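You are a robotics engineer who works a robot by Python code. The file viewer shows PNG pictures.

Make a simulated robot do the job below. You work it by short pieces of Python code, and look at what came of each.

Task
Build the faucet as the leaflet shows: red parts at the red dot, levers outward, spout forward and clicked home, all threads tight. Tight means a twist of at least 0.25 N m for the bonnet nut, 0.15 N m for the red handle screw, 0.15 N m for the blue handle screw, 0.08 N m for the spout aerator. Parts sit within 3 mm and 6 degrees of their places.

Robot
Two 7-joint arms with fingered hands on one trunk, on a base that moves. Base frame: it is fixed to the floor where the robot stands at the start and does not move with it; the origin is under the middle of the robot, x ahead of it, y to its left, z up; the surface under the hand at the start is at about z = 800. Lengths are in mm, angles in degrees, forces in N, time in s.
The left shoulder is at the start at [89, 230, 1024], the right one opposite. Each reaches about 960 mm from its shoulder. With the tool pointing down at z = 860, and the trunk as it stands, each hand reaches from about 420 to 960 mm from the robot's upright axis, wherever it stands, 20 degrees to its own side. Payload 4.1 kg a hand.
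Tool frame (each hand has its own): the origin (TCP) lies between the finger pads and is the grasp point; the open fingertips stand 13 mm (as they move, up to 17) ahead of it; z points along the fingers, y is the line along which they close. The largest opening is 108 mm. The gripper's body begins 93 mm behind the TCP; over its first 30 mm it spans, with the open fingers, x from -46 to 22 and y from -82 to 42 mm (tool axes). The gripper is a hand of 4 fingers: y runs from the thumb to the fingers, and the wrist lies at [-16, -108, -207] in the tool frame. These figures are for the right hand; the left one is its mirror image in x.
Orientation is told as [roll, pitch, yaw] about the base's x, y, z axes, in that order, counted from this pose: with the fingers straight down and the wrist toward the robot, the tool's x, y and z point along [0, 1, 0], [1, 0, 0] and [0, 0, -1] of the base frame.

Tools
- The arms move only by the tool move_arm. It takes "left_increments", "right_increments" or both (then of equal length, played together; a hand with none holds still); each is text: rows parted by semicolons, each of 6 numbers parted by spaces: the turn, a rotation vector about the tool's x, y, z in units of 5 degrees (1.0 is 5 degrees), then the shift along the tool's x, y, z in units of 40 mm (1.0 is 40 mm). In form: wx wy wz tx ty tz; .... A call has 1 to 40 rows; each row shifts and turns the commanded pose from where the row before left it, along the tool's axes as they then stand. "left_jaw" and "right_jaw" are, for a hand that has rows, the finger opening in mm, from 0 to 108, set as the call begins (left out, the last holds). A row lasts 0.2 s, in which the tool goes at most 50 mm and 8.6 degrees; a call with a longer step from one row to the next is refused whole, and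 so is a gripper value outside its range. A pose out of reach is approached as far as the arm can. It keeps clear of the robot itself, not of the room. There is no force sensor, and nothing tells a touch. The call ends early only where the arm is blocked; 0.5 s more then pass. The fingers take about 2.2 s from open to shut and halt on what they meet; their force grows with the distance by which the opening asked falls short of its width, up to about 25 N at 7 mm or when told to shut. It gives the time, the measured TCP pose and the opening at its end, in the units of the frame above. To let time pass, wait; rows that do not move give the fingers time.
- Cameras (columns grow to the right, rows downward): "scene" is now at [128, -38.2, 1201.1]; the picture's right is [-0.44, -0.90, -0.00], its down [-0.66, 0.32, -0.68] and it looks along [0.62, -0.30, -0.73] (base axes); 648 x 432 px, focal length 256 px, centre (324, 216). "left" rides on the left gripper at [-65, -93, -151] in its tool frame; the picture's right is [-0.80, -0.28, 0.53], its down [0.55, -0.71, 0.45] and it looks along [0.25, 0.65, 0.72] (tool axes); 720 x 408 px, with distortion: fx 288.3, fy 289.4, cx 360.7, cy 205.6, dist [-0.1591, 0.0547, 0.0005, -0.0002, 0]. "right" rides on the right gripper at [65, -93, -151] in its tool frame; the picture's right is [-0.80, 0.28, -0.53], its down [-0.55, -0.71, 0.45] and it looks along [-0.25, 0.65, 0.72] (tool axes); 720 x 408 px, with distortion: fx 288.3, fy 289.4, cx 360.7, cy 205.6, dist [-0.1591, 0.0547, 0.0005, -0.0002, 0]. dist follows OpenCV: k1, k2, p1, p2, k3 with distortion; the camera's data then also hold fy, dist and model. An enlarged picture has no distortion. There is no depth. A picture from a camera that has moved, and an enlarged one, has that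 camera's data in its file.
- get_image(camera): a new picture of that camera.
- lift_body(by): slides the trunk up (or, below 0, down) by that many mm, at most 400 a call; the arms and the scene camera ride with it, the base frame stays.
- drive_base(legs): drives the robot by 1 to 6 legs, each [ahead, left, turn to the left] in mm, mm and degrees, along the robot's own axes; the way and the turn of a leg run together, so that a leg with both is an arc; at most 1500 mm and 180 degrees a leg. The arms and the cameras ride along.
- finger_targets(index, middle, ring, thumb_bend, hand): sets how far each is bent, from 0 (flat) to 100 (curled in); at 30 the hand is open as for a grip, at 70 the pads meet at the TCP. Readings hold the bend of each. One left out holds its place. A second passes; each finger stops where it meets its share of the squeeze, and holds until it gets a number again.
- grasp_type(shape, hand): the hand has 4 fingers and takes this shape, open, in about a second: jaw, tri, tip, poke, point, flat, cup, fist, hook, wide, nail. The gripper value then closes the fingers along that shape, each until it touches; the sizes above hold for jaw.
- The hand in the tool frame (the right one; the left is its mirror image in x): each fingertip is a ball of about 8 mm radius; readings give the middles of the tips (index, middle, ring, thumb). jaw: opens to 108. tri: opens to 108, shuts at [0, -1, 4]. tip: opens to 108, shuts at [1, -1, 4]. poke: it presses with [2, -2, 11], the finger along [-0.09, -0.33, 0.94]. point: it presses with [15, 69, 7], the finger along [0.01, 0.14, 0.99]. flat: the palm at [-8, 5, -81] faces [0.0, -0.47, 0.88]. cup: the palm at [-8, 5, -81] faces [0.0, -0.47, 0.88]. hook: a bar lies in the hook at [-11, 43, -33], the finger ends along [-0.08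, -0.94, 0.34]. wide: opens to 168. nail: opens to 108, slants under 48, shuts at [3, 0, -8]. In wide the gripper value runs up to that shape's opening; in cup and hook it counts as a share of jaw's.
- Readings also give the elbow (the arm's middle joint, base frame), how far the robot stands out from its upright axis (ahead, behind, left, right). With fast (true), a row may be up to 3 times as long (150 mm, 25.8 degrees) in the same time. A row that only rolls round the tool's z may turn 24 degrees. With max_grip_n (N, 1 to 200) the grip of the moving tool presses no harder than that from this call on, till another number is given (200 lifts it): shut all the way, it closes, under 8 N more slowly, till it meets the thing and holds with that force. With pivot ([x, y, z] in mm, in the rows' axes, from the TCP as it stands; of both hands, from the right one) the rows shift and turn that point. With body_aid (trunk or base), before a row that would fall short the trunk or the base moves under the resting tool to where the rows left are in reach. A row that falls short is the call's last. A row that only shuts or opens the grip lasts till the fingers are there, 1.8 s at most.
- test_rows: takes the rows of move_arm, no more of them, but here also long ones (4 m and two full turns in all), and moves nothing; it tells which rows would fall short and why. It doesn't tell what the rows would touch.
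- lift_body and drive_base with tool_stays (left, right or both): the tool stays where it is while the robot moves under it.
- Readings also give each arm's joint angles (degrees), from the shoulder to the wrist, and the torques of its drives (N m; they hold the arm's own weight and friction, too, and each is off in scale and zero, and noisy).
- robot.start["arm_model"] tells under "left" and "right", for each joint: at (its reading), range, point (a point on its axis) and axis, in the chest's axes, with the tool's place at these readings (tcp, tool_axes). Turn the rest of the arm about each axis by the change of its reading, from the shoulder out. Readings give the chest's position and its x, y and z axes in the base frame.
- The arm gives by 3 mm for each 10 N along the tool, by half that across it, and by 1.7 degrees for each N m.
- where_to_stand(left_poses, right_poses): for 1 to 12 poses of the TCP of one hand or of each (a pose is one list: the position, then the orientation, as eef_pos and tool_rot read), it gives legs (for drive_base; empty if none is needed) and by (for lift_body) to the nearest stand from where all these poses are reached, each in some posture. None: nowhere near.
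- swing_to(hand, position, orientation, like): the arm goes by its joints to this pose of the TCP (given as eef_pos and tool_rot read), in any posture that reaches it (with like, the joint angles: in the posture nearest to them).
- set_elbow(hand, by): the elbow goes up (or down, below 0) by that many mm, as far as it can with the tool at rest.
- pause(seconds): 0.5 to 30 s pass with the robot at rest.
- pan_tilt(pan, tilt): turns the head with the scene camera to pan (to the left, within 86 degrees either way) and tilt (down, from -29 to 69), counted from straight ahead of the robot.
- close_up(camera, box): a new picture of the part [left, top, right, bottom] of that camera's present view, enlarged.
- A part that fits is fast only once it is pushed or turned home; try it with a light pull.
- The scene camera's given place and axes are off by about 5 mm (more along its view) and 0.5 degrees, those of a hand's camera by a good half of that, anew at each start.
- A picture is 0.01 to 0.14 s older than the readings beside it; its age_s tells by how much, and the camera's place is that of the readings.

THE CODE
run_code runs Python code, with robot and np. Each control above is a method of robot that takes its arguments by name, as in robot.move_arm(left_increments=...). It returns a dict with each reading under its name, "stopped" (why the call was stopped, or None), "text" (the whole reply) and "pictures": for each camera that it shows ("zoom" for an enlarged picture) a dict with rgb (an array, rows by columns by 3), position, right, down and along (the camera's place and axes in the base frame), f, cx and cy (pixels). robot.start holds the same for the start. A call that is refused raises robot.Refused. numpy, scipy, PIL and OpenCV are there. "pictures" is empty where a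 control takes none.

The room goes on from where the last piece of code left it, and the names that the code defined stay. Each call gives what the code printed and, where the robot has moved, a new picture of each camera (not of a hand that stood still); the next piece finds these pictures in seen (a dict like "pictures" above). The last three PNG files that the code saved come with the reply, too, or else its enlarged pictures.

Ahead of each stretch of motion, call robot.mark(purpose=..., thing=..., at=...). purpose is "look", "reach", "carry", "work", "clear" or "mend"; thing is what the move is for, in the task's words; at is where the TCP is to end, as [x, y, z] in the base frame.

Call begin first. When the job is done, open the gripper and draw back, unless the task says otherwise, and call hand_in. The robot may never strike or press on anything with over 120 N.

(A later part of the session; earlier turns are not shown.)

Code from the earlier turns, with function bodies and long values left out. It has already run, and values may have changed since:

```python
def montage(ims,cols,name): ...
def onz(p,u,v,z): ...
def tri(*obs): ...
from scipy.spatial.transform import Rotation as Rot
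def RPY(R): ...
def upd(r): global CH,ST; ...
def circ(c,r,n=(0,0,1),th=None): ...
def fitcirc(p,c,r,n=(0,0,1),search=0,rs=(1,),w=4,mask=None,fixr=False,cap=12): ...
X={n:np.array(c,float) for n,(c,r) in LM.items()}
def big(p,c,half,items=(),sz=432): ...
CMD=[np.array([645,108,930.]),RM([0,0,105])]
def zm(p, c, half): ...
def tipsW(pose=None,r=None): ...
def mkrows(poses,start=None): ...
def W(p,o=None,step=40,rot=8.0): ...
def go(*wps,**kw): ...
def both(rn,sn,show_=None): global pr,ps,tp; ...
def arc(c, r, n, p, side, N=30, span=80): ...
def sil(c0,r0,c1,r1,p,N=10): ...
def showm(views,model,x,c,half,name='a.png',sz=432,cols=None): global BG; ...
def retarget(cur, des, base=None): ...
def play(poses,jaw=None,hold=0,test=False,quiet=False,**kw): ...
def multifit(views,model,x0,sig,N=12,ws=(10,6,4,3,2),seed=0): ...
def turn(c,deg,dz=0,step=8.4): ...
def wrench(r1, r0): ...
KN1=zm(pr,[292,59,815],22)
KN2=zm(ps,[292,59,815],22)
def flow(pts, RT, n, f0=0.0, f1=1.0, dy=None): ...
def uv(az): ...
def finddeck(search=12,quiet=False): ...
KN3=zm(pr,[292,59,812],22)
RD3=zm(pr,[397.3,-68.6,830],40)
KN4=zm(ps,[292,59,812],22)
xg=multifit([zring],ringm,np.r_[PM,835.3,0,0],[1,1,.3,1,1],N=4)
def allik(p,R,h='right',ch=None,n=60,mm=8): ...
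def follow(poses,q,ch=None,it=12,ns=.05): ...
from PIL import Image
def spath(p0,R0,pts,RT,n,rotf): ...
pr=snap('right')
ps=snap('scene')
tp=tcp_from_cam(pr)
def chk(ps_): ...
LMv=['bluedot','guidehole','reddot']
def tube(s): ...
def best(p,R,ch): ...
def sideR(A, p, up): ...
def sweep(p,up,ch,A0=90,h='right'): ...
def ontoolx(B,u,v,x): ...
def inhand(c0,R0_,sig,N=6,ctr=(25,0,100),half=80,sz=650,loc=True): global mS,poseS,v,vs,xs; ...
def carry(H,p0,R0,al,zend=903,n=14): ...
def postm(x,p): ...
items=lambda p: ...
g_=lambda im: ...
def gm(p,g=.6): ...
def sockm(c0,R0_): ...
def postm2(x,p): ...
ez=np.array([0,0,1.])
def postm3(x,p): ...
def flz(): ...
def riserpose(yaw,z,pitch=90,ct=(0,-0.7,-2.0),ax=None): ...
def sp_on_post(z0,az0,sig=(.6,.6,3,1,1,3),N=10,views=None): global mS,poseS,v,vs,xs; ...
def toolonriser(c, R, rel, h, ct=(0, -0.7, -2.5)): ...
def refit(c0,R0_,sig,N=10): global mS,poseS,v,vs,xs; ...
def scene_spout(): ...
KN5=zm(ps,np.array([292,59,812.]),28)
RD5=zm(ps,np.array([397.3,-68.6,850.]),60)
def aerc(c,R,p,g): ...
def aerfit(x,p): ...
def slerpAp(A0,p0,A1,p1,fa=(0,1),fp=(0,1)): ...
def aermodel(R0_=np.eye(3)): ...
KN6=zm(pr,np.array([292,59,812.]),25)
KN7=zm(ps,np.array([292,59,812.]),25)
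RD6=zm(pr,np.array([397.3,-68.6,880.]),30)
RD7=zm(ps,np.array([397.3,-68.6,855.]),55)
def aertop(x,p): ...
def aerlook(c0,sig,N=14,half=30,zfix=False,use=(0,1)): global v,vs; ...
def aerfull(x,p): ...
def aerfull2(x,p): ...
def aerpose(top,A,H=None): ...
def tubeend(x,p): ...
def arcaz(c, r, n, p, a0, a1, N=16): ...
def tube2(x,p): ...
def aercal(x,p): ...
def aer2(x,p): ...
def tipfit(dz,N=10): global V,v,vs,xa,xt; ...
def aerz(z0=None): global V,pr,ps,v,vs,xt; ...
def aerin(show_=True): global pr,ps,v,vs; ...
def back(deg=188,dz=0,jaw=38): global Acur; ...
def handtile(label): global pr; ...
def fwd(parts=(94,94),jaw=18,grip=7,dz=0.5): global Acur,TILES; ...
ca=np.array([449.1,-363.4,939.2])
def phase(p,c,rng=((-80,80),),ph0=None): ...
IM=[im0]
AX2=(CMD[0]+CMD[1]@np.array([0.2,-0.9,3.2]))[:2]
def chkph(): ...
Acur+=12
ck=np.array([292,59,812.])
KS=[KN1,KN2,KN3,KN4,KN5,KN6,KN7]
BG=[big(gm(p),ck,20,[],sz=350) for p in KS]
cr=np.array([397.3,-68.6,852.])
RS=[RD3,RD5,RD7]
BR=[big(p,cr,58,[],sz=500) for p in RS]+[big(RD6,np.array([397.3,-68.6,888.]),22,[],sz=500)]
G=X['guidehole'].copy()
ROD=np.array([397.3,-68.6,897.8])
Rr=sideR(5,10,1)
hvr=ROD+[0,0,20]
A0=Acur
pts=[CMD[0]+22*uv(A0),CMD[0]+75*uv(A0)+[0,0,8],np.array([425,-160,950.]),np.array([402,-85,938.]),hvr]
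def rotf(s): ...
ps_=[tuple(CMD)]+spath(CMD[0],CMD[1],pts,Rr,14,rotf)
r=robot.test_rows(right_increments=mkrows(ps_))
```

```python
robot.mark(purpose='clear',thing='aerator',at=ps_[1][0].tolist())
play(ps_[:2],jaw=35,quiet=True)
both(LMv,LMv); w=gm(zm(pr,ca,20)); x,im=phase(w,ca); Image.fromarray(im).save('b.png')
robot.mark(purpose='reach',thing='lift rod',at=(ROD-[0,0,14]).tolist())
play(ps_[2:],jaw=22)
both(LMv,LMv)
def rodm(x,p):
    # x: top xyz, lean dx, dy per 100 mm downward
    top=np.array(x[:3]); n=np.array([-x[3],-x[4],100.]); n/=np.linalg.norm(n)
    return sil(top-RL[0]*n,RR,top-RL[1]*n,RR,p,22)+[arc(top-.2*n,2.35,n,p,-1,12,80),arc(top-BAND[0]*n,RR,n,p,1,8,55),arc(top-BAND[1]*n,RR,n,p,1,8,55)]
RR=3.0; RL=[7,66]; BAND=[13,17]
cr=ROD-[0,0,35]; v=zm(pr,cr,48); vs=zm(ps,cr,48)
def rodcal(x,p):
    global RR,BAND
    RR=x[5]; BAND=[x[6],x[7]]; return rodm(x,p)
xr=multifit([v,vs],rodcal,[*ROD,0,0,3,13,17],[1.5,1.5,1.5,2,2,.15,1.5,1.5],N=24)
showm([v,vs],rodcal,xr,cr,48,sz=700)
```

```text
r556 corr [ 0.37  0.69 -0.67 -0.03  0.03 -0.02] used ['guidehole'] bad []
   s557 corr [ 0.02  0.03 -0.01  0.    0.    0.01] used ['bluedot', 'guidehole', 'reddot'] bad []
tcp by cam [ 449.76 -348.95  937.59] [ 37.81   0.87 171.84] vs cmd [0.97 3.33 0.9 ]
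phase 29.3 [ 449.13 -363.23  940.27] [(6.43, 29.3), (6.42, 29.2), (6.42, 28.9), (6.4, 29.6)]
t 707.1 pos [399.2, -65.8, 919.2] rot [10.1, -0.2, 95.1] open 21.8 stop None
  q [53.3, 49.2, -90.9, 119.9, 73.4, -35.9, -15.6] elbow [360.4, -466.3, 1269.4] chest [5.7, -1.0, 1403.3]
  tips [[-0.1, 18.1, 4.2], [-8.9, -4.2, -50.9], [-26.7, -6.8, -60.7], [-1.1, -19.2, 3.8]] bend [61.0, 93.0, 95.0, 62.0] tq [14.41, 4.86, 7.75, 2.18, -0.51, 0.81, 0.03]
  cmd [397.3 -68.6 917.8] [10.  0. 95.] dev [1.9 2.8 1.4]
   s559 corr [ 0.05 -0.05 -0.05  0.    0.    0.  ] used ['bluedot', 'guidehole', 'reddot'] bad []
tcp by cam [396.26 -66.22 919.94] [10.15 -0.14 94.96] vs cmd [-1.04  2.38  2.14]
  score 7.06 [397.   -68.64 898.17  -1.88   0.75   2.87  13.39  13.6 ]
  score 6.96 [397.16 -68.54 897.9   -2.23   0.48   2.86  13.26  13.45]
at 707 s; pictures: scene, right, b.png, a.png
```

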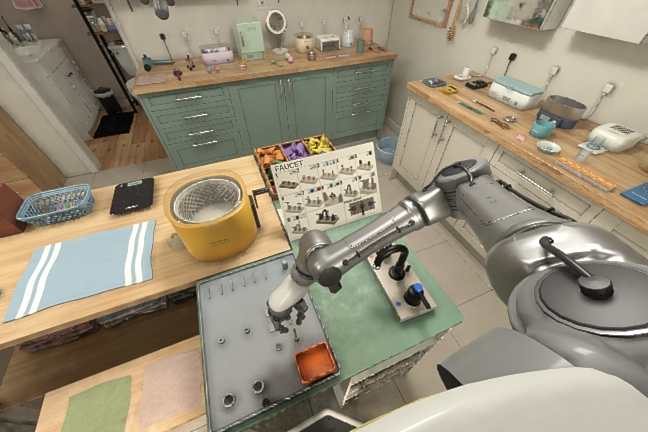

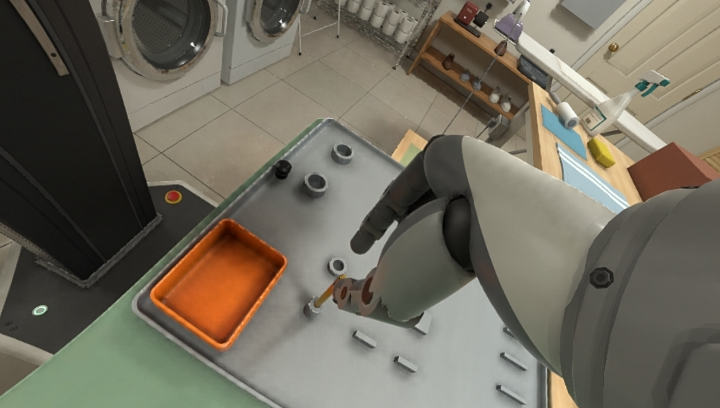

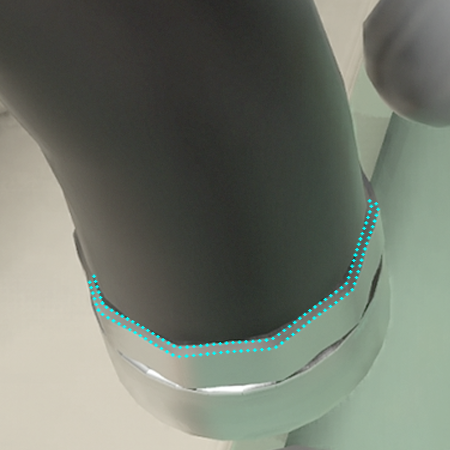

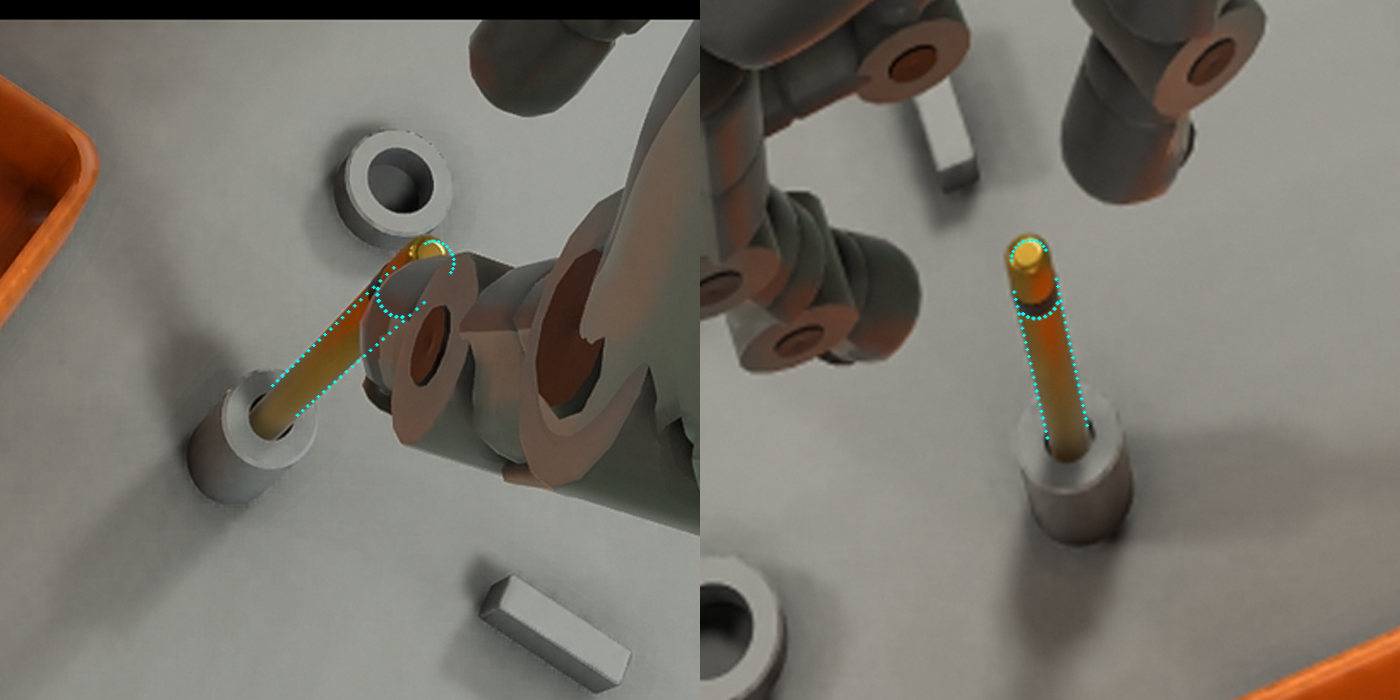

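```python
Ph=onz(BG[0],428,249,898.6); Ps=onz(BG[1],328,254,897.9)
print('hand view',Ph,'scene',Ps,'tri',tri((BG[0],428,249),(BG[1],328,254)))
print('in tool',tp[1].T@(Ph-tp[0]))
hold=np.array([395.7,-68.1,827.7])
fs=fitcirc(zm(ps,hold,16),hold,8.0,search=20); fh=fitcirc(zm(pr,hold,16),hold,8.0,search=30); print('holder scene',fs['c'],fs['r'],fs['n'],'hand',fh['c'],fh['r'],fh['n'])
A=[big(zm(p_,ROD+[0,0,10],34),ROD+[0,0,10],32,[tipsW(tp)[[0,3]],Ph[None]],sz=600) for p_ in (pr,ps)]
montage([a['img'] for a in A],2,'a.png')
```

```text
hand view [395.42 -68.23 898.6 ] scene [397.62 -68.69 897.9 ] tri (array([395.88, -68.8 , 900.45]), [0.7944140570999463, 0.7944140570997702])
in tool [-2.77 -1.98 21.18]
holder scene [390.08 -67.43 827.7 ] 7.515759479292781 46 hand [395.84 -69.01 827.7 ] 7.557107286140358 76
at 707 s; pictures: a.png
```

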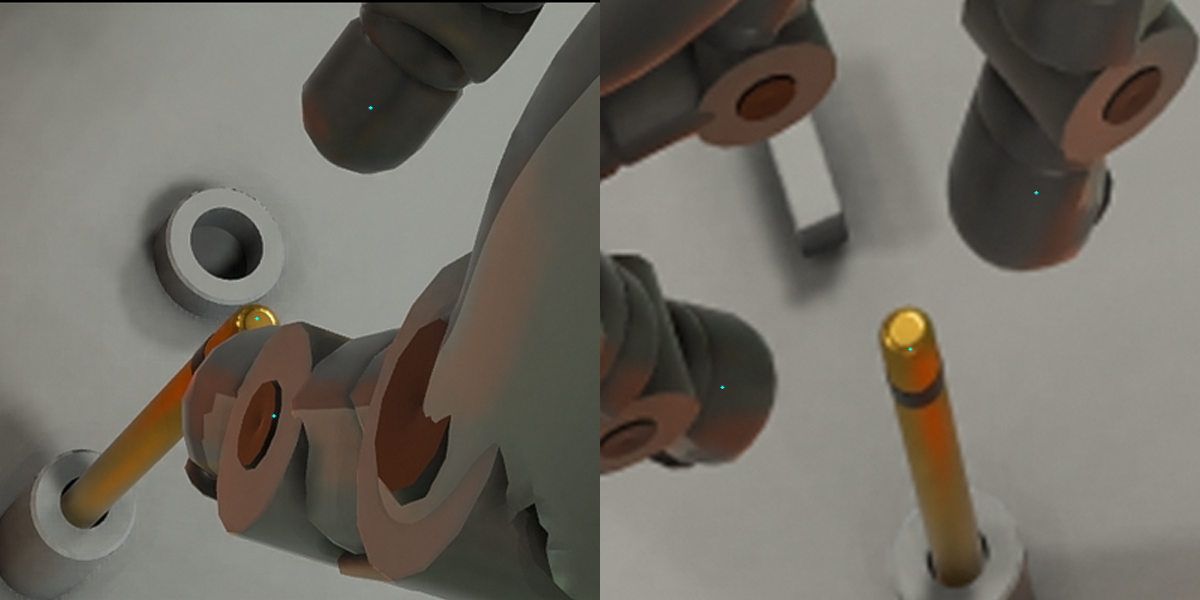

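```python
p0=CMD[0].copy(); d=np.array([0.1,-1.9,884.4-p0[2]])
play([(p0+d*np.array([a,a,b]),Rr) for a,b in ((.8,.4),(1,.8),(1,1))],jaw=16,max_grip_n=6,quiet=True); print(np.array(ST['right_eef_pos'])-CMD[0],ST['right_fingertips'],ST['right_opening'])
both(LMv,LMv)
cr=ROD-[0,0,14]; v=zm(pr,cr,30); vs=zm(ps,cr,30)
RR=2.87; BAND=[10.3,13.4]; RL=[5,40]
xh=multifit([v],rodm,[395.6,-68.4,898.5,0,0],[1.5,1.5,1.5,1,1],N=16); xs_=multifit([vs],rodm,[397.6,-68.7,897.9,0,0],[1,1,.05,1,1],N=10)
print('top in tool',tp[1].T@(xh[:3]-tp[0]))
A=[big(p_,cr,28,[tipsW(tp)[[0,3]],np.concatenate(rodm(x_,p_))],sz=600) for p_,x_ in ((v,xh),(vs,xs_))]
montage([a['img'] for a in A],2,'a.png')
```

```text
[-0.8  3.6  2.6] [[0.5, 12.1, 3.8], [-9.4, -3.7, -53.5], [-27.1, -7.6, -60.5], [0.0, -14.0, 1.7]] 15.9
   s561 corr [ 0.01  0.02  0.01  0.   -0.    0.01] used ['bluedot', 'guidehole'] bad []
tcp by cam [397.44 -68.3  886.72] [ 9.91 -0.15 95.01] vs cmd [0.04 2.2  2.32]
  score 6.50 [397.18 -69.27 899.16   0.24  -0.11]
  score 6.50 [397.2  -69.21 899.09   0.21  -0.13]
  score 8.00 [397.59 -68.59 897.9   -1.09  -0.34]
  score 8.00 [397.58 -68.59 897.9   -1.09  -0.34]
top in tool [  2.47  -0.91 -12.2 ]
at 708 s; pictures: scene, right, a.png
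```

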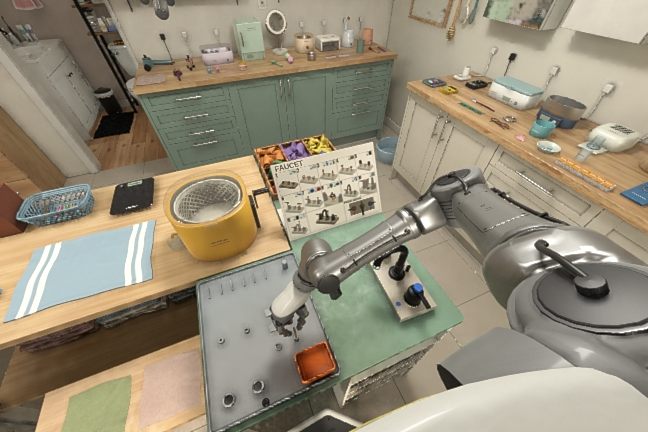

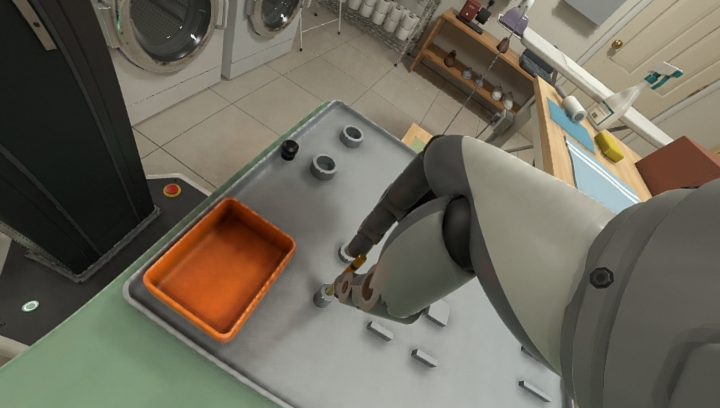

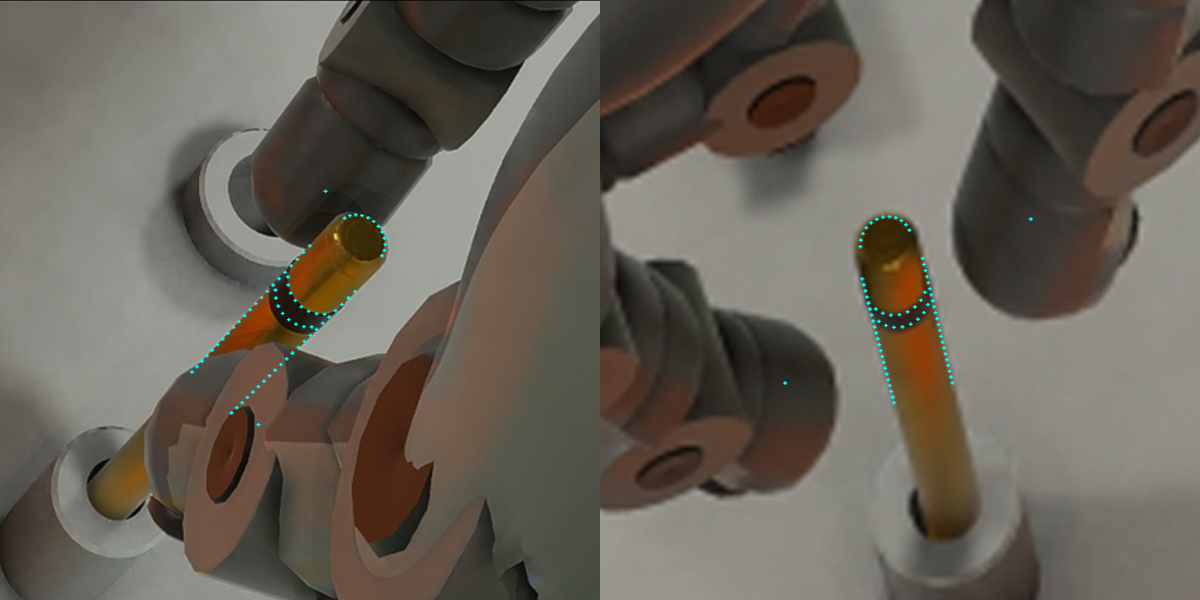

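```python
play([],hold=1,jaw=0.5,max_grip_n=7,quiet=True); print(ST['right_fingertips'],ST['right_opening'])
robot.mark(purpose='carry',thing='lift rod',at=(G+[0,0,52]).tolist())
p0=CMD[0].copy()
play([(p0+[-0.2,0.6,dz],Rr) for dz in (7,16,27,42)],quiet=True); print(np.array(ST['right_eef_pos'])-CMD[0],ST['right_fingertips'],ST['right_opening'])
both(LMv,LMv)
top0=tp[0]+tp[1]@np.array([2.5,-0.9,-12.2]); cr=top0-[0,0,47]; v=zm(pr,cr,56); vs=zm(ps,cr,56)
RL=[5,88]
xr=multifit([v,vs],rodm,[*top0,0,0],[1,1,1,3,3],N=20)
showm([v,vs],rodm,xr,cr,54,sz=700)
```

```text
[[1.1, 8.0, 4.6], [-9.2, -3.3, -56.3], [-27.1, -7.0, -64.5], [1.6, -10.2, 3.0]] 2.4
[-0.1  3.2  3. ] [[0.6, 9.8, 4.5], [-9.2, -4.0, -58.9], [-27.5, -6.1, -66.6], [1.0, -10.5, 4.5]] 0.2
   s563 corr [ 0.03 -0.01  0.02  0.01  0.01  0.01] used ['bluedot', 'guidehole', 'reddot'] bad []
tcp by cam [396.82 -68.07 929.54] [ 9.99 -0.32 94.99] vs cmd [-0.38  1.83  3.14]
  score 6.29 [396.68 -67.58 941.86  -0.38  -1.7 ]
  score 6.28 [396.69 -67.6  941.71  -0.42  -1.68]
at 711 s; pictures: scene, right, a.png
```

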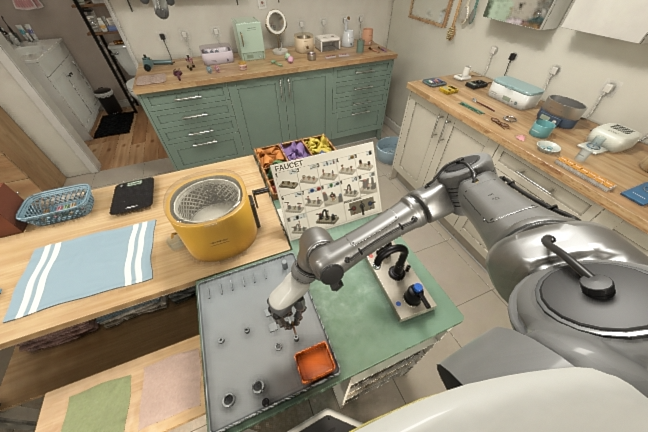

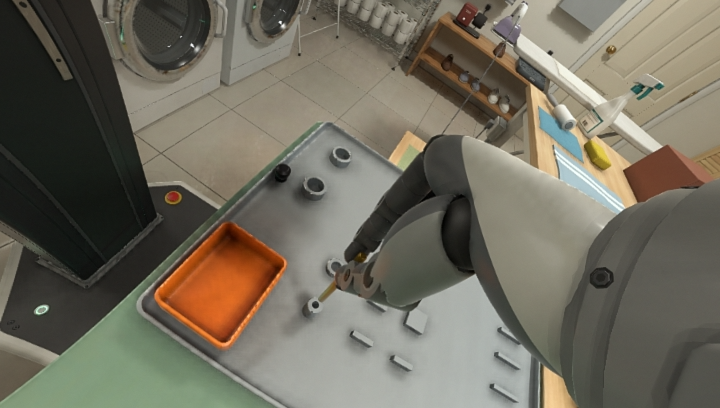

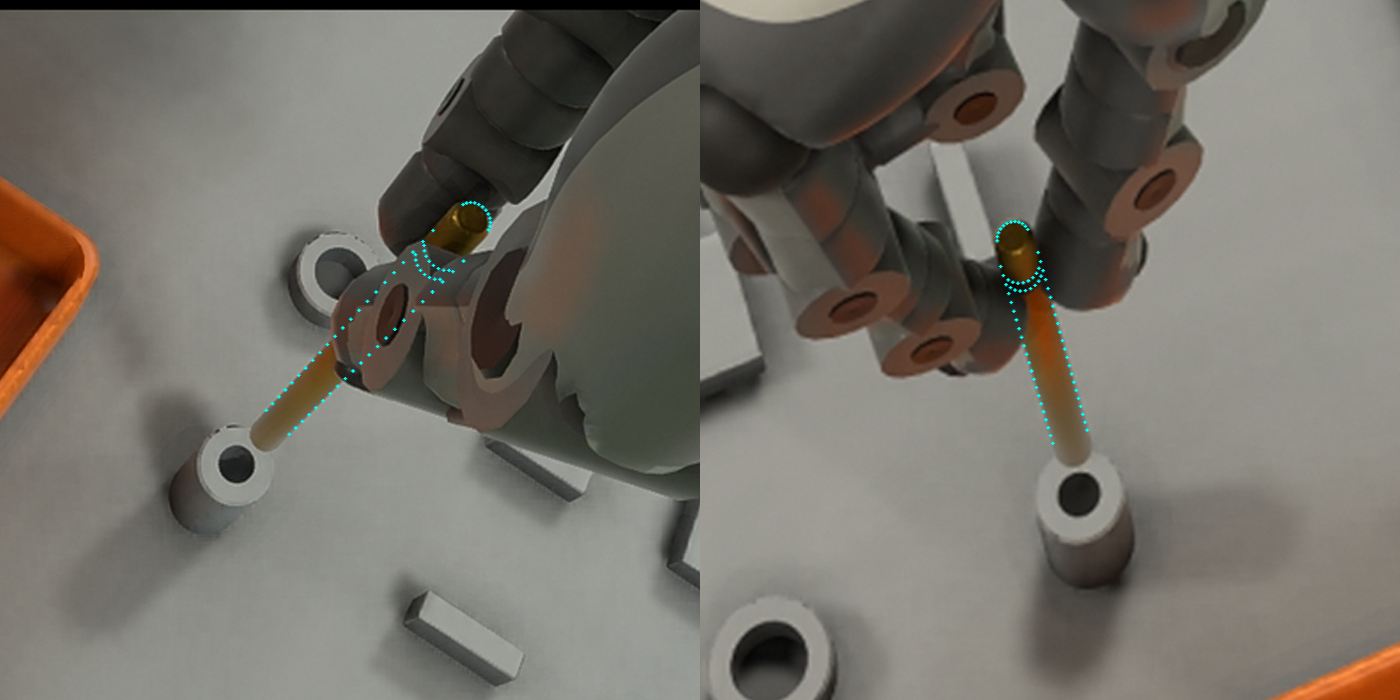

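```python
def rodb(x,p):
    # x: bottom xyz, lean dx, dy per 100 mm upward
    b=np.array(x[:3]); n=np.array([x[3],x[4],100.]); n/=np.linalg.norm(n)
    return sil(b+3*n,RR,b+RB[0]*n,RR,p,16)+[arc(b+.5*n,RR-.15,n,p,1,14,75)]
RB=[36]
b0=xr[:3]+np.array([xr[3],xr[4],-100])*.94
v=zm(pr,b0+[0,0,15],28); vs=zm(ps,b0+[0,0,15],28)
xb=multifit([v,vs],rodb,[*b0,-xr[3],-xr[4]],[.7,.7,2,1,1],N=16); print('length',np.linalg.norm(xr[:3]-xb[:3]))
showm([v,vs],rodb,xb,b0+[0,0,15],26,sz=500)
n=xr[:3]-xb[:3]; LROD=np.linalg.norm(n); n/=LROD
Hr=(tp[1].T@(xb[:3]-tp[0]),tp[1].T@n); print(Hr)
def rodpose(b,A,H=None,p_=10):
    H=H or Hr; R0_=sideR(A,p_,1); rv=np.cross(R0_@H[1],[0,0,1]); R_=Rot.from_rotvec(rv).as_matrix()@R0_
    return np.array(b,float)-R_@H[0],R_
pe,Re=rodpose(G+[0,0,10],-52); print(pe,RPY(Re))
pts=[np.array([396,-110,975.]),np.array([390,-280,1025.]),np.array([392,-440,1032.]),np.array([418,-503,1012.]),np.array([431,-500,975.]),pe]
ps_=flow(pts,Re,19,0.05,0.72)
for (p,R_),(q,ok,m,e) in zip(ps_,follow(ps_,np.array(ST['right_joint angles']),it=20)): print(p.round(0),RPY(R_).round(0),q.round(0),ok,round(m),e.round(0))
r=robot.test_rows(right_increments=mkrows(ps_)); print(r['text'])
```

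```text
score 7.79 [396.37 -69.3  849.21   0.03   1.69]
  score 7.79 [396.37 -69.3  849.22   0.03   1.7 ]
length 92.66070389418702
(array([-13.39,  -1.64,  79.2 ]), array([ 0.17,  0.02, -0.99]))
[ 431.83 -494.73  949.38] [ 9.71 -1.36 38.  ]
max step 38.0 max rot 4.48
[397. -77. 938.] [10. -0. 95.] [ 54.  52. -89. 122.  76. -37. -16.] True 22 [ 359. -477. 1281.]
[397. -88. 954.] [10. -0. 90.] [ 52.  55. -87. 126.  72. -38. -11.] True 18 [ 342. -496. 1284.]
[ 396. -103.  970.] [10. -0. 86.] [ 49.  59. -84. 129.  69. -38.  -6.] True 15 [ 324. -516. 1290.]
[ 396. -123.  982.] [10. -0. 81.] [ 47.  63. -81. 132.  66. -38.  -2.] True 12 [ 302. -536. 1298.]
[ 394. -149.  994.] [10. -0. 77.] [ 44.  68. -79. 134.  65. -37.   0.] True 10 [ 277. -557. 1312.]
[ 393. -180. 1005.] [10. -1. 72.] [ 42.  74. -77. 136.  65. -34.   1.] True 8 [ 250. -577. 1333.]
[ 391. -215. 1015.] [10. -1. 68.] [ 39.  80. -75. 138.  67. -31.   1.] True 6 [ 221. -594. 1359.]
[ 390. -252. 1022.] [10. -1. 63.] [ 37.  86. -74. 138.  70. -27.  -1.] True 6 [ 194. -606. 1387.]
[ 390. -289. 1026.] [10. -1. 59.] [ 36.  91. -74. 137.  75. -23.  -4.] True 7 [ 171. -612. 1413.]
[ 390. -327. 1028.] [10. -1. 54.] [ 34.  96. -73. 136.  83. -19. -10.] True 8 [ 152. -615. 1437.]
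[ 390. -365. 1030.] [10. -1. 50.] [ 33.  99. -73. 133.  95. -17. -19.] True 11 [ 137. -615. 1458.]
[ 391. -401. 1031.] [10. -1. 46.] [ 32. 102. -71. 130. 109. -16. -30.] True 14 [ 125. -614. 1473.]
[ 392. -435. 1032.] [10. -1. 41.] [ 28. 104. -67. 125. 122. -16. -40.] True 19 [ 117. -613. 1483.]
[ 399. -470. 1028.] [10. -1. 38.] [ 24. 104. -62. 119. 134. -19. -51.] True 25 [ 114. -613. 1481.]
[ 412. -499. 1018.] [10. -1. 38.] [ 20. 101. -57. 111. 139. -24. -58.] True 25 [ 118. -616. 1464.]
[ 423. -503. 1003.] [10. -1. 38.] [ 18.  98. -54. 108. 136. -26. -56.] True 28 [ 122. -618. 1443.]
[ 431. -501.  979.] [10. -1. 38.] [ 15.  94. -51. 106. 131. -26. -53.] True 33 [ 126. -620. 1415.]
[ 432. -498.  962.] [10. -1. 38.] [ 13.  91. -49. 105. 127. -26. -51.] True 37 [ 125. -620. 1396.]
[ 432. -495.  949.] [10. -1. 38.] [ 10.  89. -47. 104. 124. -26. -49.] True 40 [ 123. -620. 1381.]
every row is in reach
right fingertips at the last pose, as now bent (base frame): [[437.0, -486.0, 945.0], [438.0, -511.0, 1006.0], [447.0, -528.0, 1010.0], [422.0, -498.0, 945.0]]
at 711 s; pictures: scene, a.png
```

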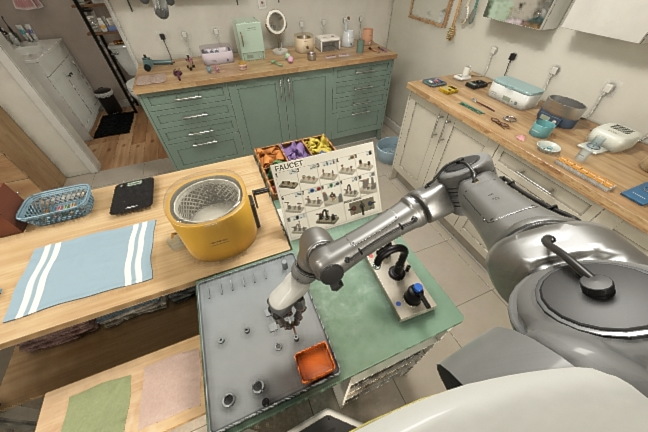

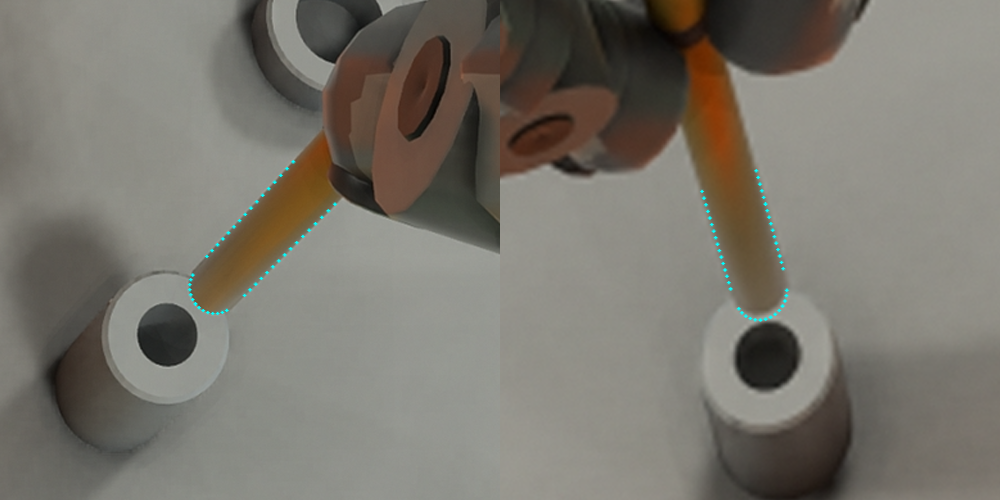

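```python
pts=[np.array([412,-112,975.]),np.array([478,-280,1022.]),np.array([496,-430,1030.]),np.array([460,-502,1010.]),np.array([435,-499,974.]),pe]
ps_=flow(pts,Re,20,0.15,0.8)
for (p,R_),(q,ok,m,e) in zip(ps_,follow(ps_,np.array(ST['right_joint angles']),it=20)): print(p.round(0),RPY(R_).round(0),q.round(0),ok,round(m),e.round(0))
r=robot.test_rows(right_increments=mkrows(ps_)); print(r['text'])
if 'every row' in r['text']:
    play(ps_)
    both(LMv,LMv)
    b0=tp[0]+tp[1]@Hr[0]; n0=tp[1]@Hr[1]; print('pred',b0,n0)
    v=zm(pr,G+[0,0,20],32); vs=zm(ps,G+[0,0,20],32)
    xb=multifit([v,vs],rodb,[*b0,100*n0[0],100*n0[1]],[2,2,1,2,2],N=24)
    A=[big(p_,G+[0,0,20],32,[np.concatenate(rodb(xb,p_)),circ(G,3.4,ez,np.linspace(0,2*np.pi,24)),circ(G,7,ez,np.linspace(0,2*np.pi,24))],sz=700) for p_ in (v,vs)]
    montage([a['img'] for a in A],2,'a.png'); print('offset',G-xb[:3])
```

```text
max step 38.2 max rot 4.39
[400. -77. 937.] [10.  0. 95.] [ 54.  52. -89. 122.  76. -37. -17.] True 22 [ 360. -476. 1282.]
[403. -87. 952.] [10.  0. 95.] [ 54.  54. -87. 123.  79. -39. -19.] True 21 [ 355. -486. 1291.]
[ 408. -102.  967.] [10.  0. 95.] [ 55.  56. -85. 124.  83. -40. -21.] True 20 [ 349. -498. 1303.]
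[ 415. -120.  979.] [10. -0. 91.] [ 53.  60. -83. 126.  82. -40. -19.] True 18 [ 333. -516. 1311.]
[ 425. -143.  990.] [10. -0. 86.] [ 52.  64. -81. 127.  83. -39. -18.] True 17 [ 316. -533. 1322.]
[ 437. -170. 1000.] [10. -0. 82.] [ 51.  68. -78. 127.  86. -38. -19.] True 17 [ 299. -549. 1336.]
[ 452. -201. 1009.] [10. -0. 77.] [ 50.  72. -76. 126.  90. -37. -21.] True 18 [ 281. -563. 1350.]
[ 465. -234. 1016.] [10. -1. 73.] [ 48.  75. -73. 124.  95. -37. -24.] True 20 [ 264. -575. 1363.]
[ 476. -269. 1021.] [10. -1. 69.] [ 46.  79. -71. 122.  99. -36. -27.] True 22 [ 246. -585. 1375.]
[ 482. -305. 1024.] [10. -1. 64.] [ 44.  82. -68. 120. 104. -36. -30.] True 24 [ 227. -594. 1385.]
[ 488. -342. 1027.] [10. -1. 60.] [ 41.  85. -65. 117. 108. -36. -33.] True 27 [ 210. -601. 1394.]
[ 493. -379. 1029.] [10. -1. 56.] [ 38.  87. -62. 113. 113. -36. -37.] True 31 [ 195. -606. 1400.]
[ 496. -413. 1030.] [10. -1. 51.] [ 35.  89. -59. 110. 117. -36. -39.] True 34 [ 181. -610. 1405.]
[ 494. -446. 1029.] [10. -1. 47.] [ 30.  90. -55. 107. 120. -35. -42.] True 37 [ 167. -613. 1409.]
[ 480. -481. 1023.] [10. -1. 42.] [ 24.  92. -51. 105. 125. -34. -45.] True 39 [ 149. -616. 1414.]
[ 464. -501. 1013.] [10. -1. 38.] [ 18.  94. -48. 105. 127. -31. -46.] True 37 [ 133. -619. 1419.]
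[ 449. -501.  998.] [10. -1. 38.] [ 13.  93. -45. 106. 126. -29. -47.] True 38 [ 124. -620. 1412.]
[ 436. -499.  978.] [10. -1. 38.] [  9.  92. -43. 106. 124. -28. -48.] True 38 [ 118. -621. 1399.]
[ 433. -497.  962.] [10. -1. 38.] [  7.  89. -41. 105. 121. -28. -47.] True 39 [ 114. -621. 1383.]
[ 432. -495.  949.] [10. -1. 38.] [  5.  87. -39. 105. 119. -28. -46.] True 39 [ 111. -620. 1368.]
every row is in reach
right fingertips at the last pose, as now bent (base frame): [[437.0, -486.0, 945.0], [438.0, -511.0, 1006.0], [447.0, -528.0, 1010.0], [422.0, -497.0, 945.0]]
t 715.2 pos [430.9, -493.4, 947.8] rot [9.9, -1.4, 38.0] open 0.3 stop None
  q [30.5, 92.7, -71.5, 104.0, 140.4, -20.9, -62.2] elbow [152.0, -614.6, 1413.7] chest [5.7, -2.5, 1401.6]
  tips [[2.2, 8.8, 5.9], [-8.4, -4.1, -58.1], [-27.9, -7.0, -65.4], [0.9, -10.2, 2.8]] bend [68.0, 97.0, 99.0, 69.0] tq [8.73, 17.53, 7.32, -1.62, -0.02, 0.3, 0.03]
  cmd [ 431.83 -494.73  949.38] [ 9.71 -1.36 38.  ] dev [-0.93  1.33 -1.58]
   r564 corr [ 0.72 -0.02  0.53  0.02  0.04 -0.  ] used ['reddot'] bad []
   s565 corr [ 0.01  0.02 -0.01  0.01  0.01  0.02] used ['bluedot', 'guidehole', 'reddot'] bad []
tcp by cam [ 430.81 -492.65  947.75] [ 9.94 -1.38 37.93] vs cmd [-1.02  2.08 -1.63]
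pred [ 430.74 -492.09  867.42] [ 0. -0.  1.]
  score 7.98 [ 427.07 -495.76  866.21    3.19    3.34]
  score 7.96 [ 426.99 -495.78  866.3     3.33    3.36]
offset [ 4.89  1.32 -7.17]
at 715 s; pictures: scene, right, a.png
```

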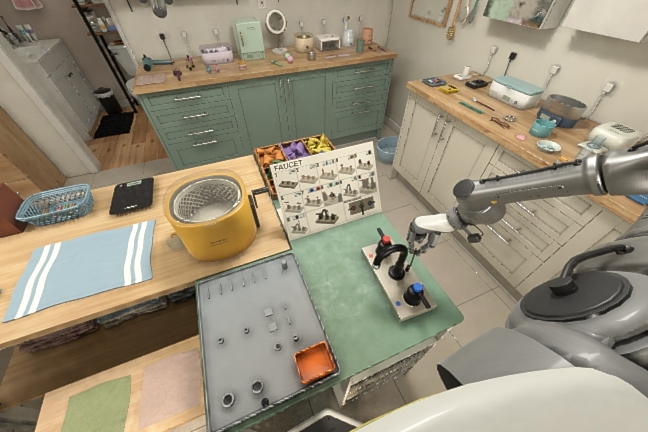

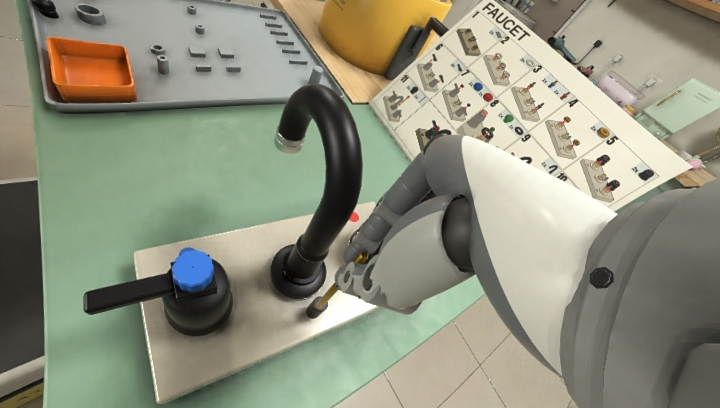

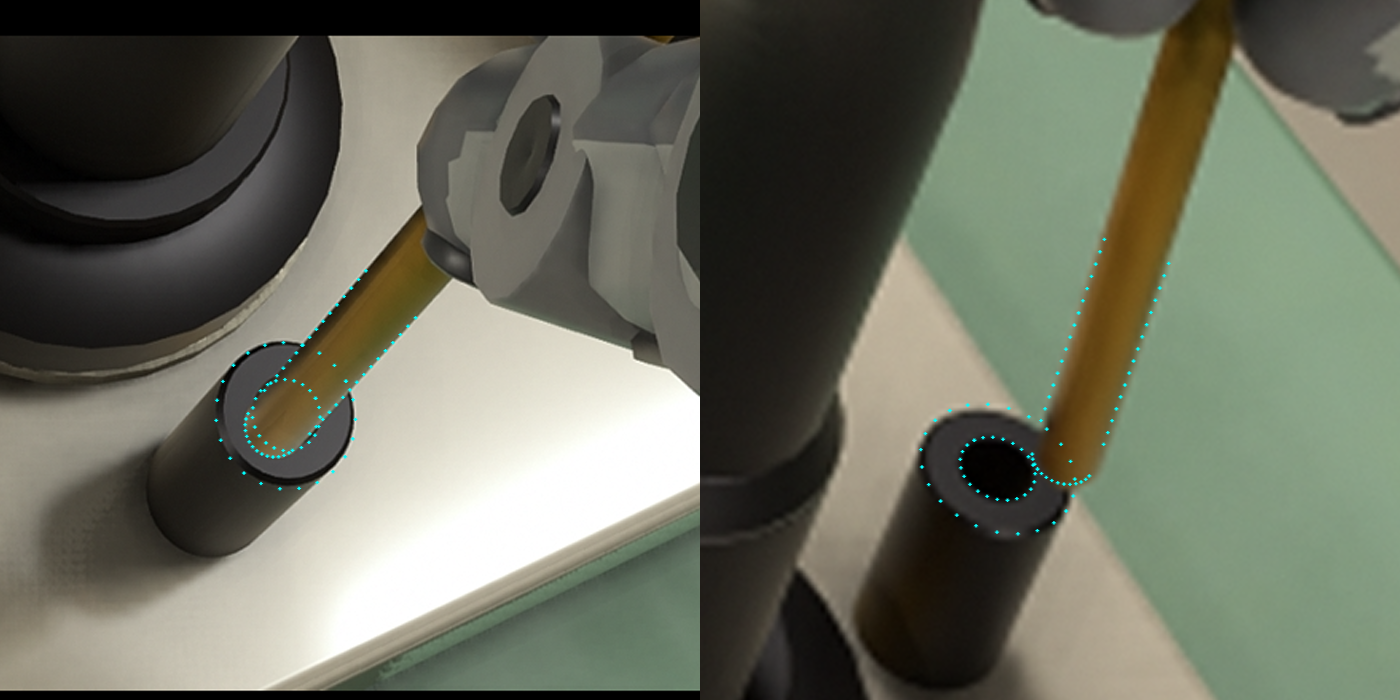

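```python
def rodR(x):
    n=np.array([x[3],x[4],100.]); n/=np.linalg.norm(n); return Rot.from_rotvec(np.cross([0,0,1],n)).as_matrix()
cur=(xb[:3]+[-0.15,-0.1,0],rodR(xb))
pe,Re=retarget(cur,(G+[0,0,3.5],np.eye(3)))
go(W(pe,Re,step=3),quiet=True); print(np.array(ST['right_eef_pos'])-CMD[0],ST['right_fingertips'])
def guidem(x,p):
    c=np.array(x[:3]); rng=(-110,60) if p['cam']=='right' else (-120,100)
    return [arcaz(c,6.35,ez,p,-100,100,26),arcaz(c-[0,0,27.3],6.9,ez,p,-70,70,14)]+sil(c-[0,0,24],6.9,c-[0,0,3],6.9,p,10)
def rodlook(b0):
    global v,vs,xb,xg
    both(LMv,LMv); v=gm(zm(pr,G+[0,0,12],32),.7); vs=gm(zm(ps,G+[0,0,12],32),.7)
    xg=multifit([v,vs],guidem,G,[.5,.5,.5],N=4)
    xb=multifit([v,vs],rodb,[*b0,0,0],[1.2,1.2,1,1.5,1.5],N=16)
    A=[big(p_,G+[0,0,8],26,[np.concatenate(rodb(xb,p_)),np.concatenate(guidem(xg,p_))],sz=700) for p_ in (v,vs)]
    montage([a['img'] for a in A],2,'a.png'); print('guide',xg,'offset',xg-xb[:3],'lean',xb[3:])
rodlook(G+[0,0,3.5])
```

```text
[-1.41  1.89 -0.12] [[2.2, 8.8, 5.9], [-8.4, -4.1, -58.1], [-27.9, -7.0, -65.4], [1.4, -9.5, 4.1]]
   r566 corr [-0.98 -0.84 -0.57 -0.05  0.01  0.02] used ['guidehole', 'reddot'] bad []
   s567 corr [ 0.03 -0.04 -0.04  0.    0.    0.  ] used ['bluedot', 'guidehole', 'reddot'] bad []
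tcp by cam [ 432.78 -494.99  945.21] [10.28 -4.26 37.99] vs cmd [-1.44  1.1  -0.61]
  score 7.65 [ 432.   -494.47  858.75]
  score 7.65 [ 431.99 -494.47  858.76]
  score 7.92 [ 433.07 -494.43  862.4     0.23   -0.63]
  score 7.92 [ 433.07 -494.44  862.39    0.28   -0.61]
guide [ 432.   -494.47  858.75] offset [-1.07 -0.03 -3.65] lean [ 0.23 -0.63]
at 716 s; pictures: scene, right, a.png
```

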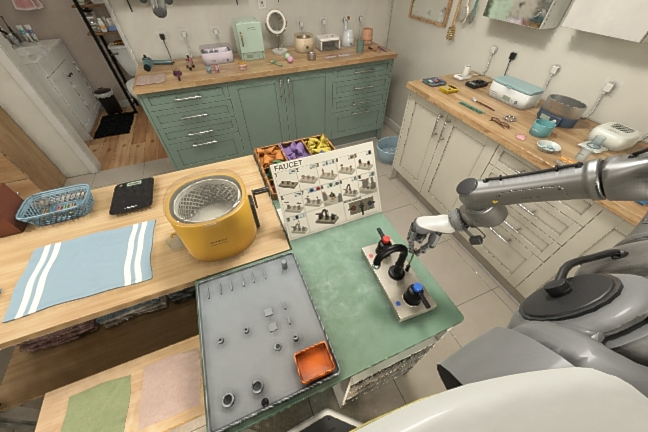

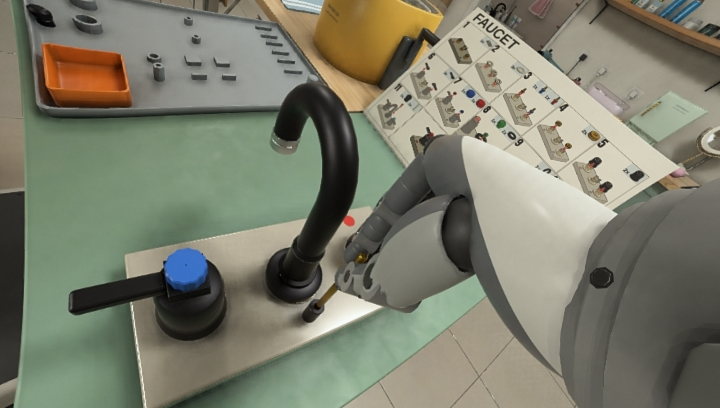

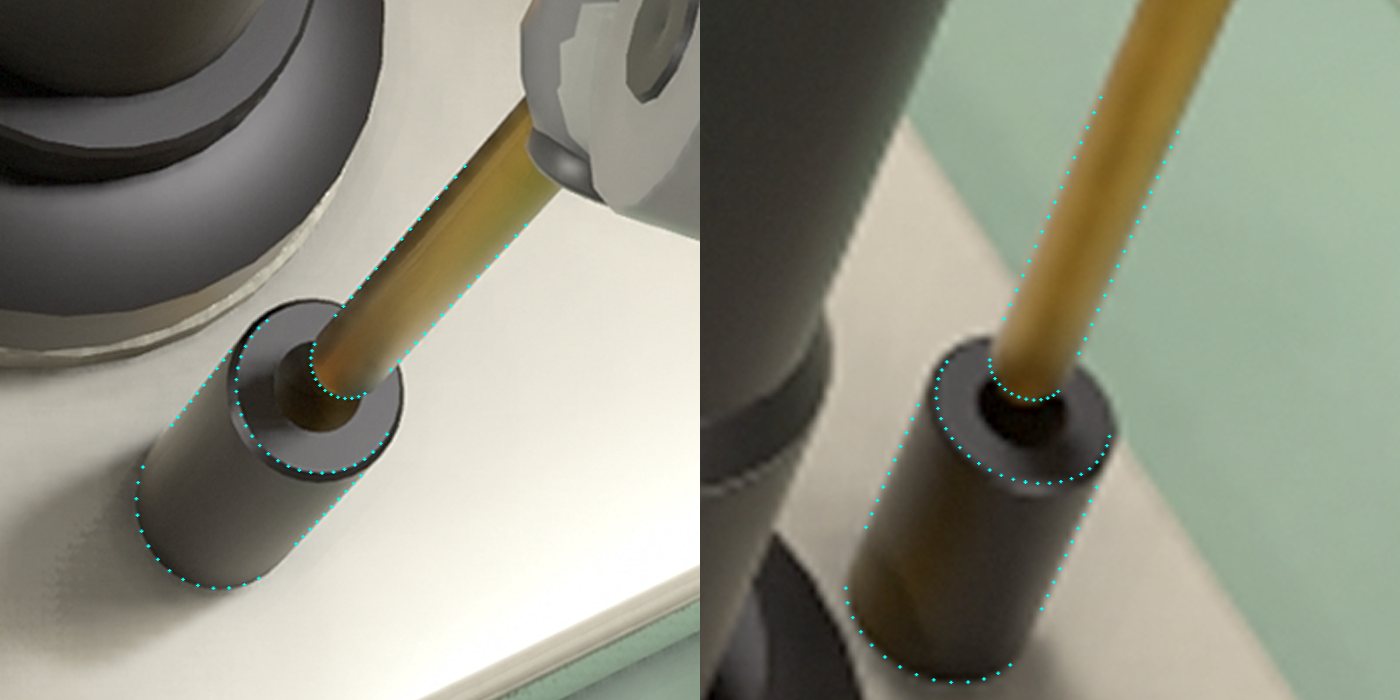

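```python
robot.mark(purpose='work',thing='lift rod',at=(CMD[0]+[-1,0,-32]).tolist())
r_h=dict(ST); p0=CMD[0].copy()
play([(p0+[-1.0,0,-dz],CMD[1]) for dz in (2,4.5,7.5)],quiet=True); print(wrench(ST,r_h)[0],np.array(ST['right_eef_pos'])-CMD[0],ST['right_fingertips'])
both(LMv,LMv); v=gm(zm(pr,G+[0,0,30],48),.7); vs=gm(zm(ps,G+[0,0,40],55),.7)
montage([big(p_,G+[0,0,30],44,[],sz=700)['img'] for p_ in (v,vs)],2,'a.png')
```

```text
[-1.84  0.2   2.05 -0.28 -0.24 -0.21] [-0.81  2.09 -2.82] [[2.2, 8.8, 5.9], [-8.4, -4.1, -58.1], [-27.9, -7.0, -65.4], [1.1, -9.5, 3.1]]
   r568 corr [-0.08 -0.07  0.2   0.01  0.01  0.  ] used ['guidehole', 'reddot'] bad []
   s569 corr [ 0.02  0.04  0.    0.   -0.    0.01] used ['bluedot', 'guidehole', 'reddot'] bad []
tcp by cam [ 431.19 -494.56  937.24] [10.37 -4.22 37.9 ] vs cmd [-2.02  1.53 -1.08]
at 717 s; pictures: scene, right, a.png
```

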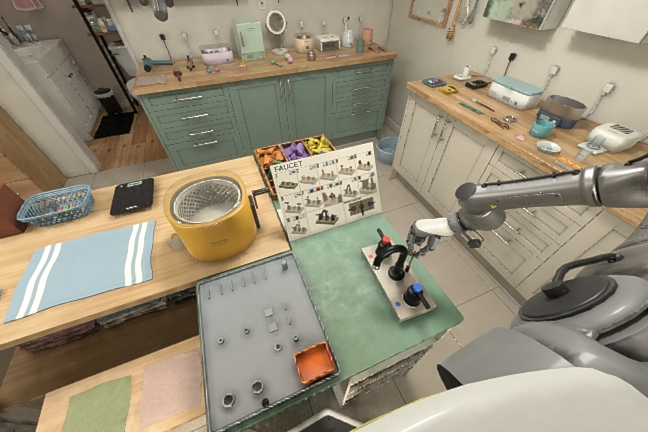

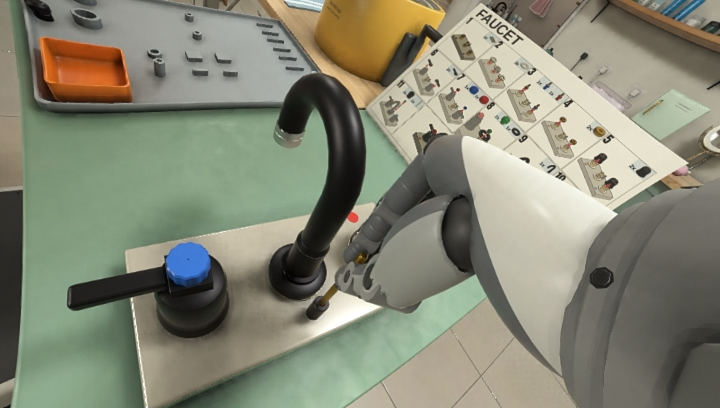

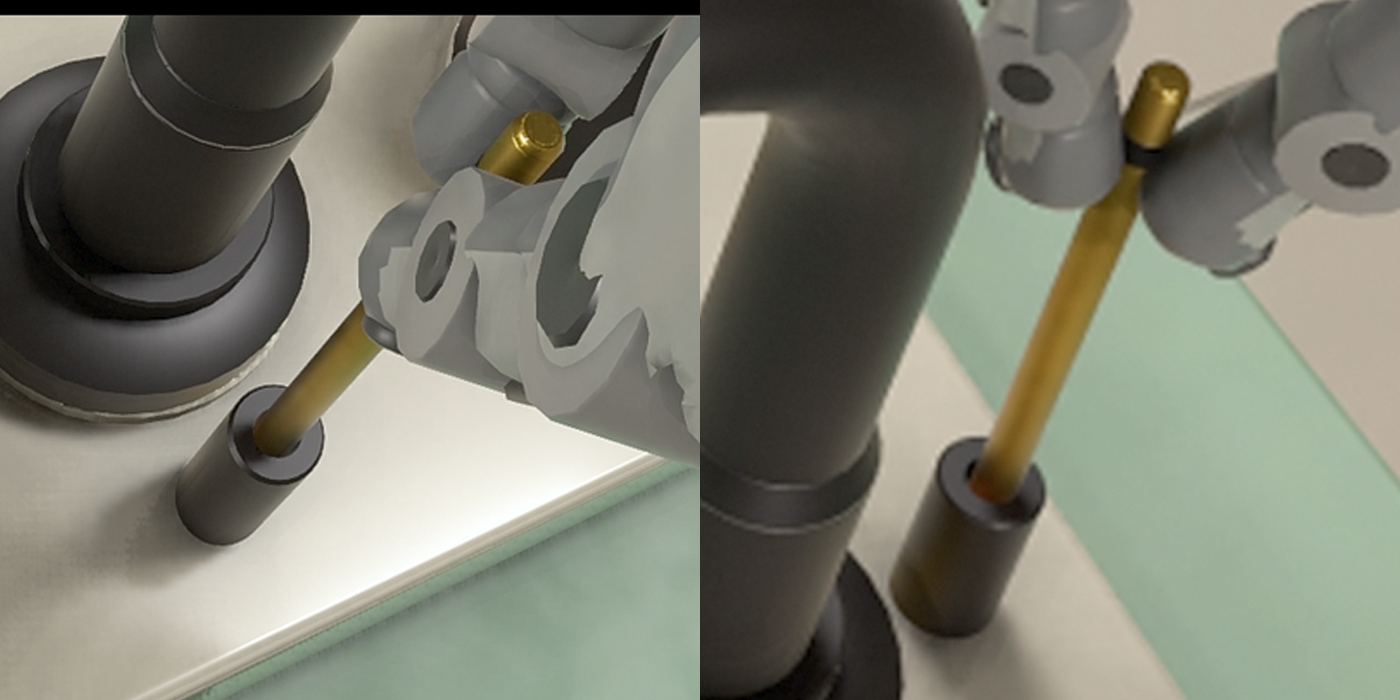

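```python
r_i=dict(ST); p0=CMD[0].copy()
def rodtop(z0):
    global v,vs
    both(LMv,LMv); c_=np.r_[G[:2],z0-25]; v=gm(zm(pr,c_,44),.7); vs=gm(zm(ps,c_,48),.7)
    def m(x,p):
        top=np.array(x[:3]); n=top-G; n/=np.linalg.norm(n)
        return sil(top-3*n,RR,top-9*n,RR,p,5)+sil(G+5*n,RR,G+25*n,RR,p,8)+[arc(top-.3*n,2.45,n,p,-1,12,80),arc(top-10.3*n,RR,n,p,1,8,55)]
    x=multifit([v,vs],m,[*G[:2],z0],[1,1,2],N=16); print('rod top',x,'in tool',tp[1].T@(x-tp[0]))
    montage([big(p_,c_,42,[np.concatenate(m(x,p_))],sz=650)['img'] for p_ in (v,vs)],2,'a.png'); return x
play([(p0+[0.6,0,-dz],CMD[1]) for dz in (6,13,20)],quiet=True); print(wrench(ST,r_i)[0],np.array(ST['right_eef_pos'])-CMD[0],ST['right_fingertips'])
x=rodtop(927)
```

```text
[ 0.16  0.14  0.36 -0.08  0.1   0.01] [-0.91  2.09 -1.22] [[2.2, 8.8, 5.9], [-8.4, -4.1, -58.1], [-27.9, -7.0, -65.4], [1.1, -9.5, 3.1]]
   r570 corr [ 0.66 -0.12 -0.54 -0.02 -0.04 -0.03] used ['guidehole', 'reddot'] bad []
   s571 corr [ 0.05 -0.05 -0.04  0.01  0.    0.  ] used ['bluedot', 'guidehole', 'reddot'] bad []
tcp by cam [ 432.36 -494.58  917.35] [10.4  -4.31 37.9 ] vs cmd [-1.45  1.51 -0.97]
  score 7.70 [ 433.64 -494.4   928.15]
  score 7.70 [ 433.64 -494.4   928.14]
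rod top [ 433.64 -494.4   928.15] in tool [  1.29   1.93 -10.63]
at 718 s; pictures: scene, right, a.png
```

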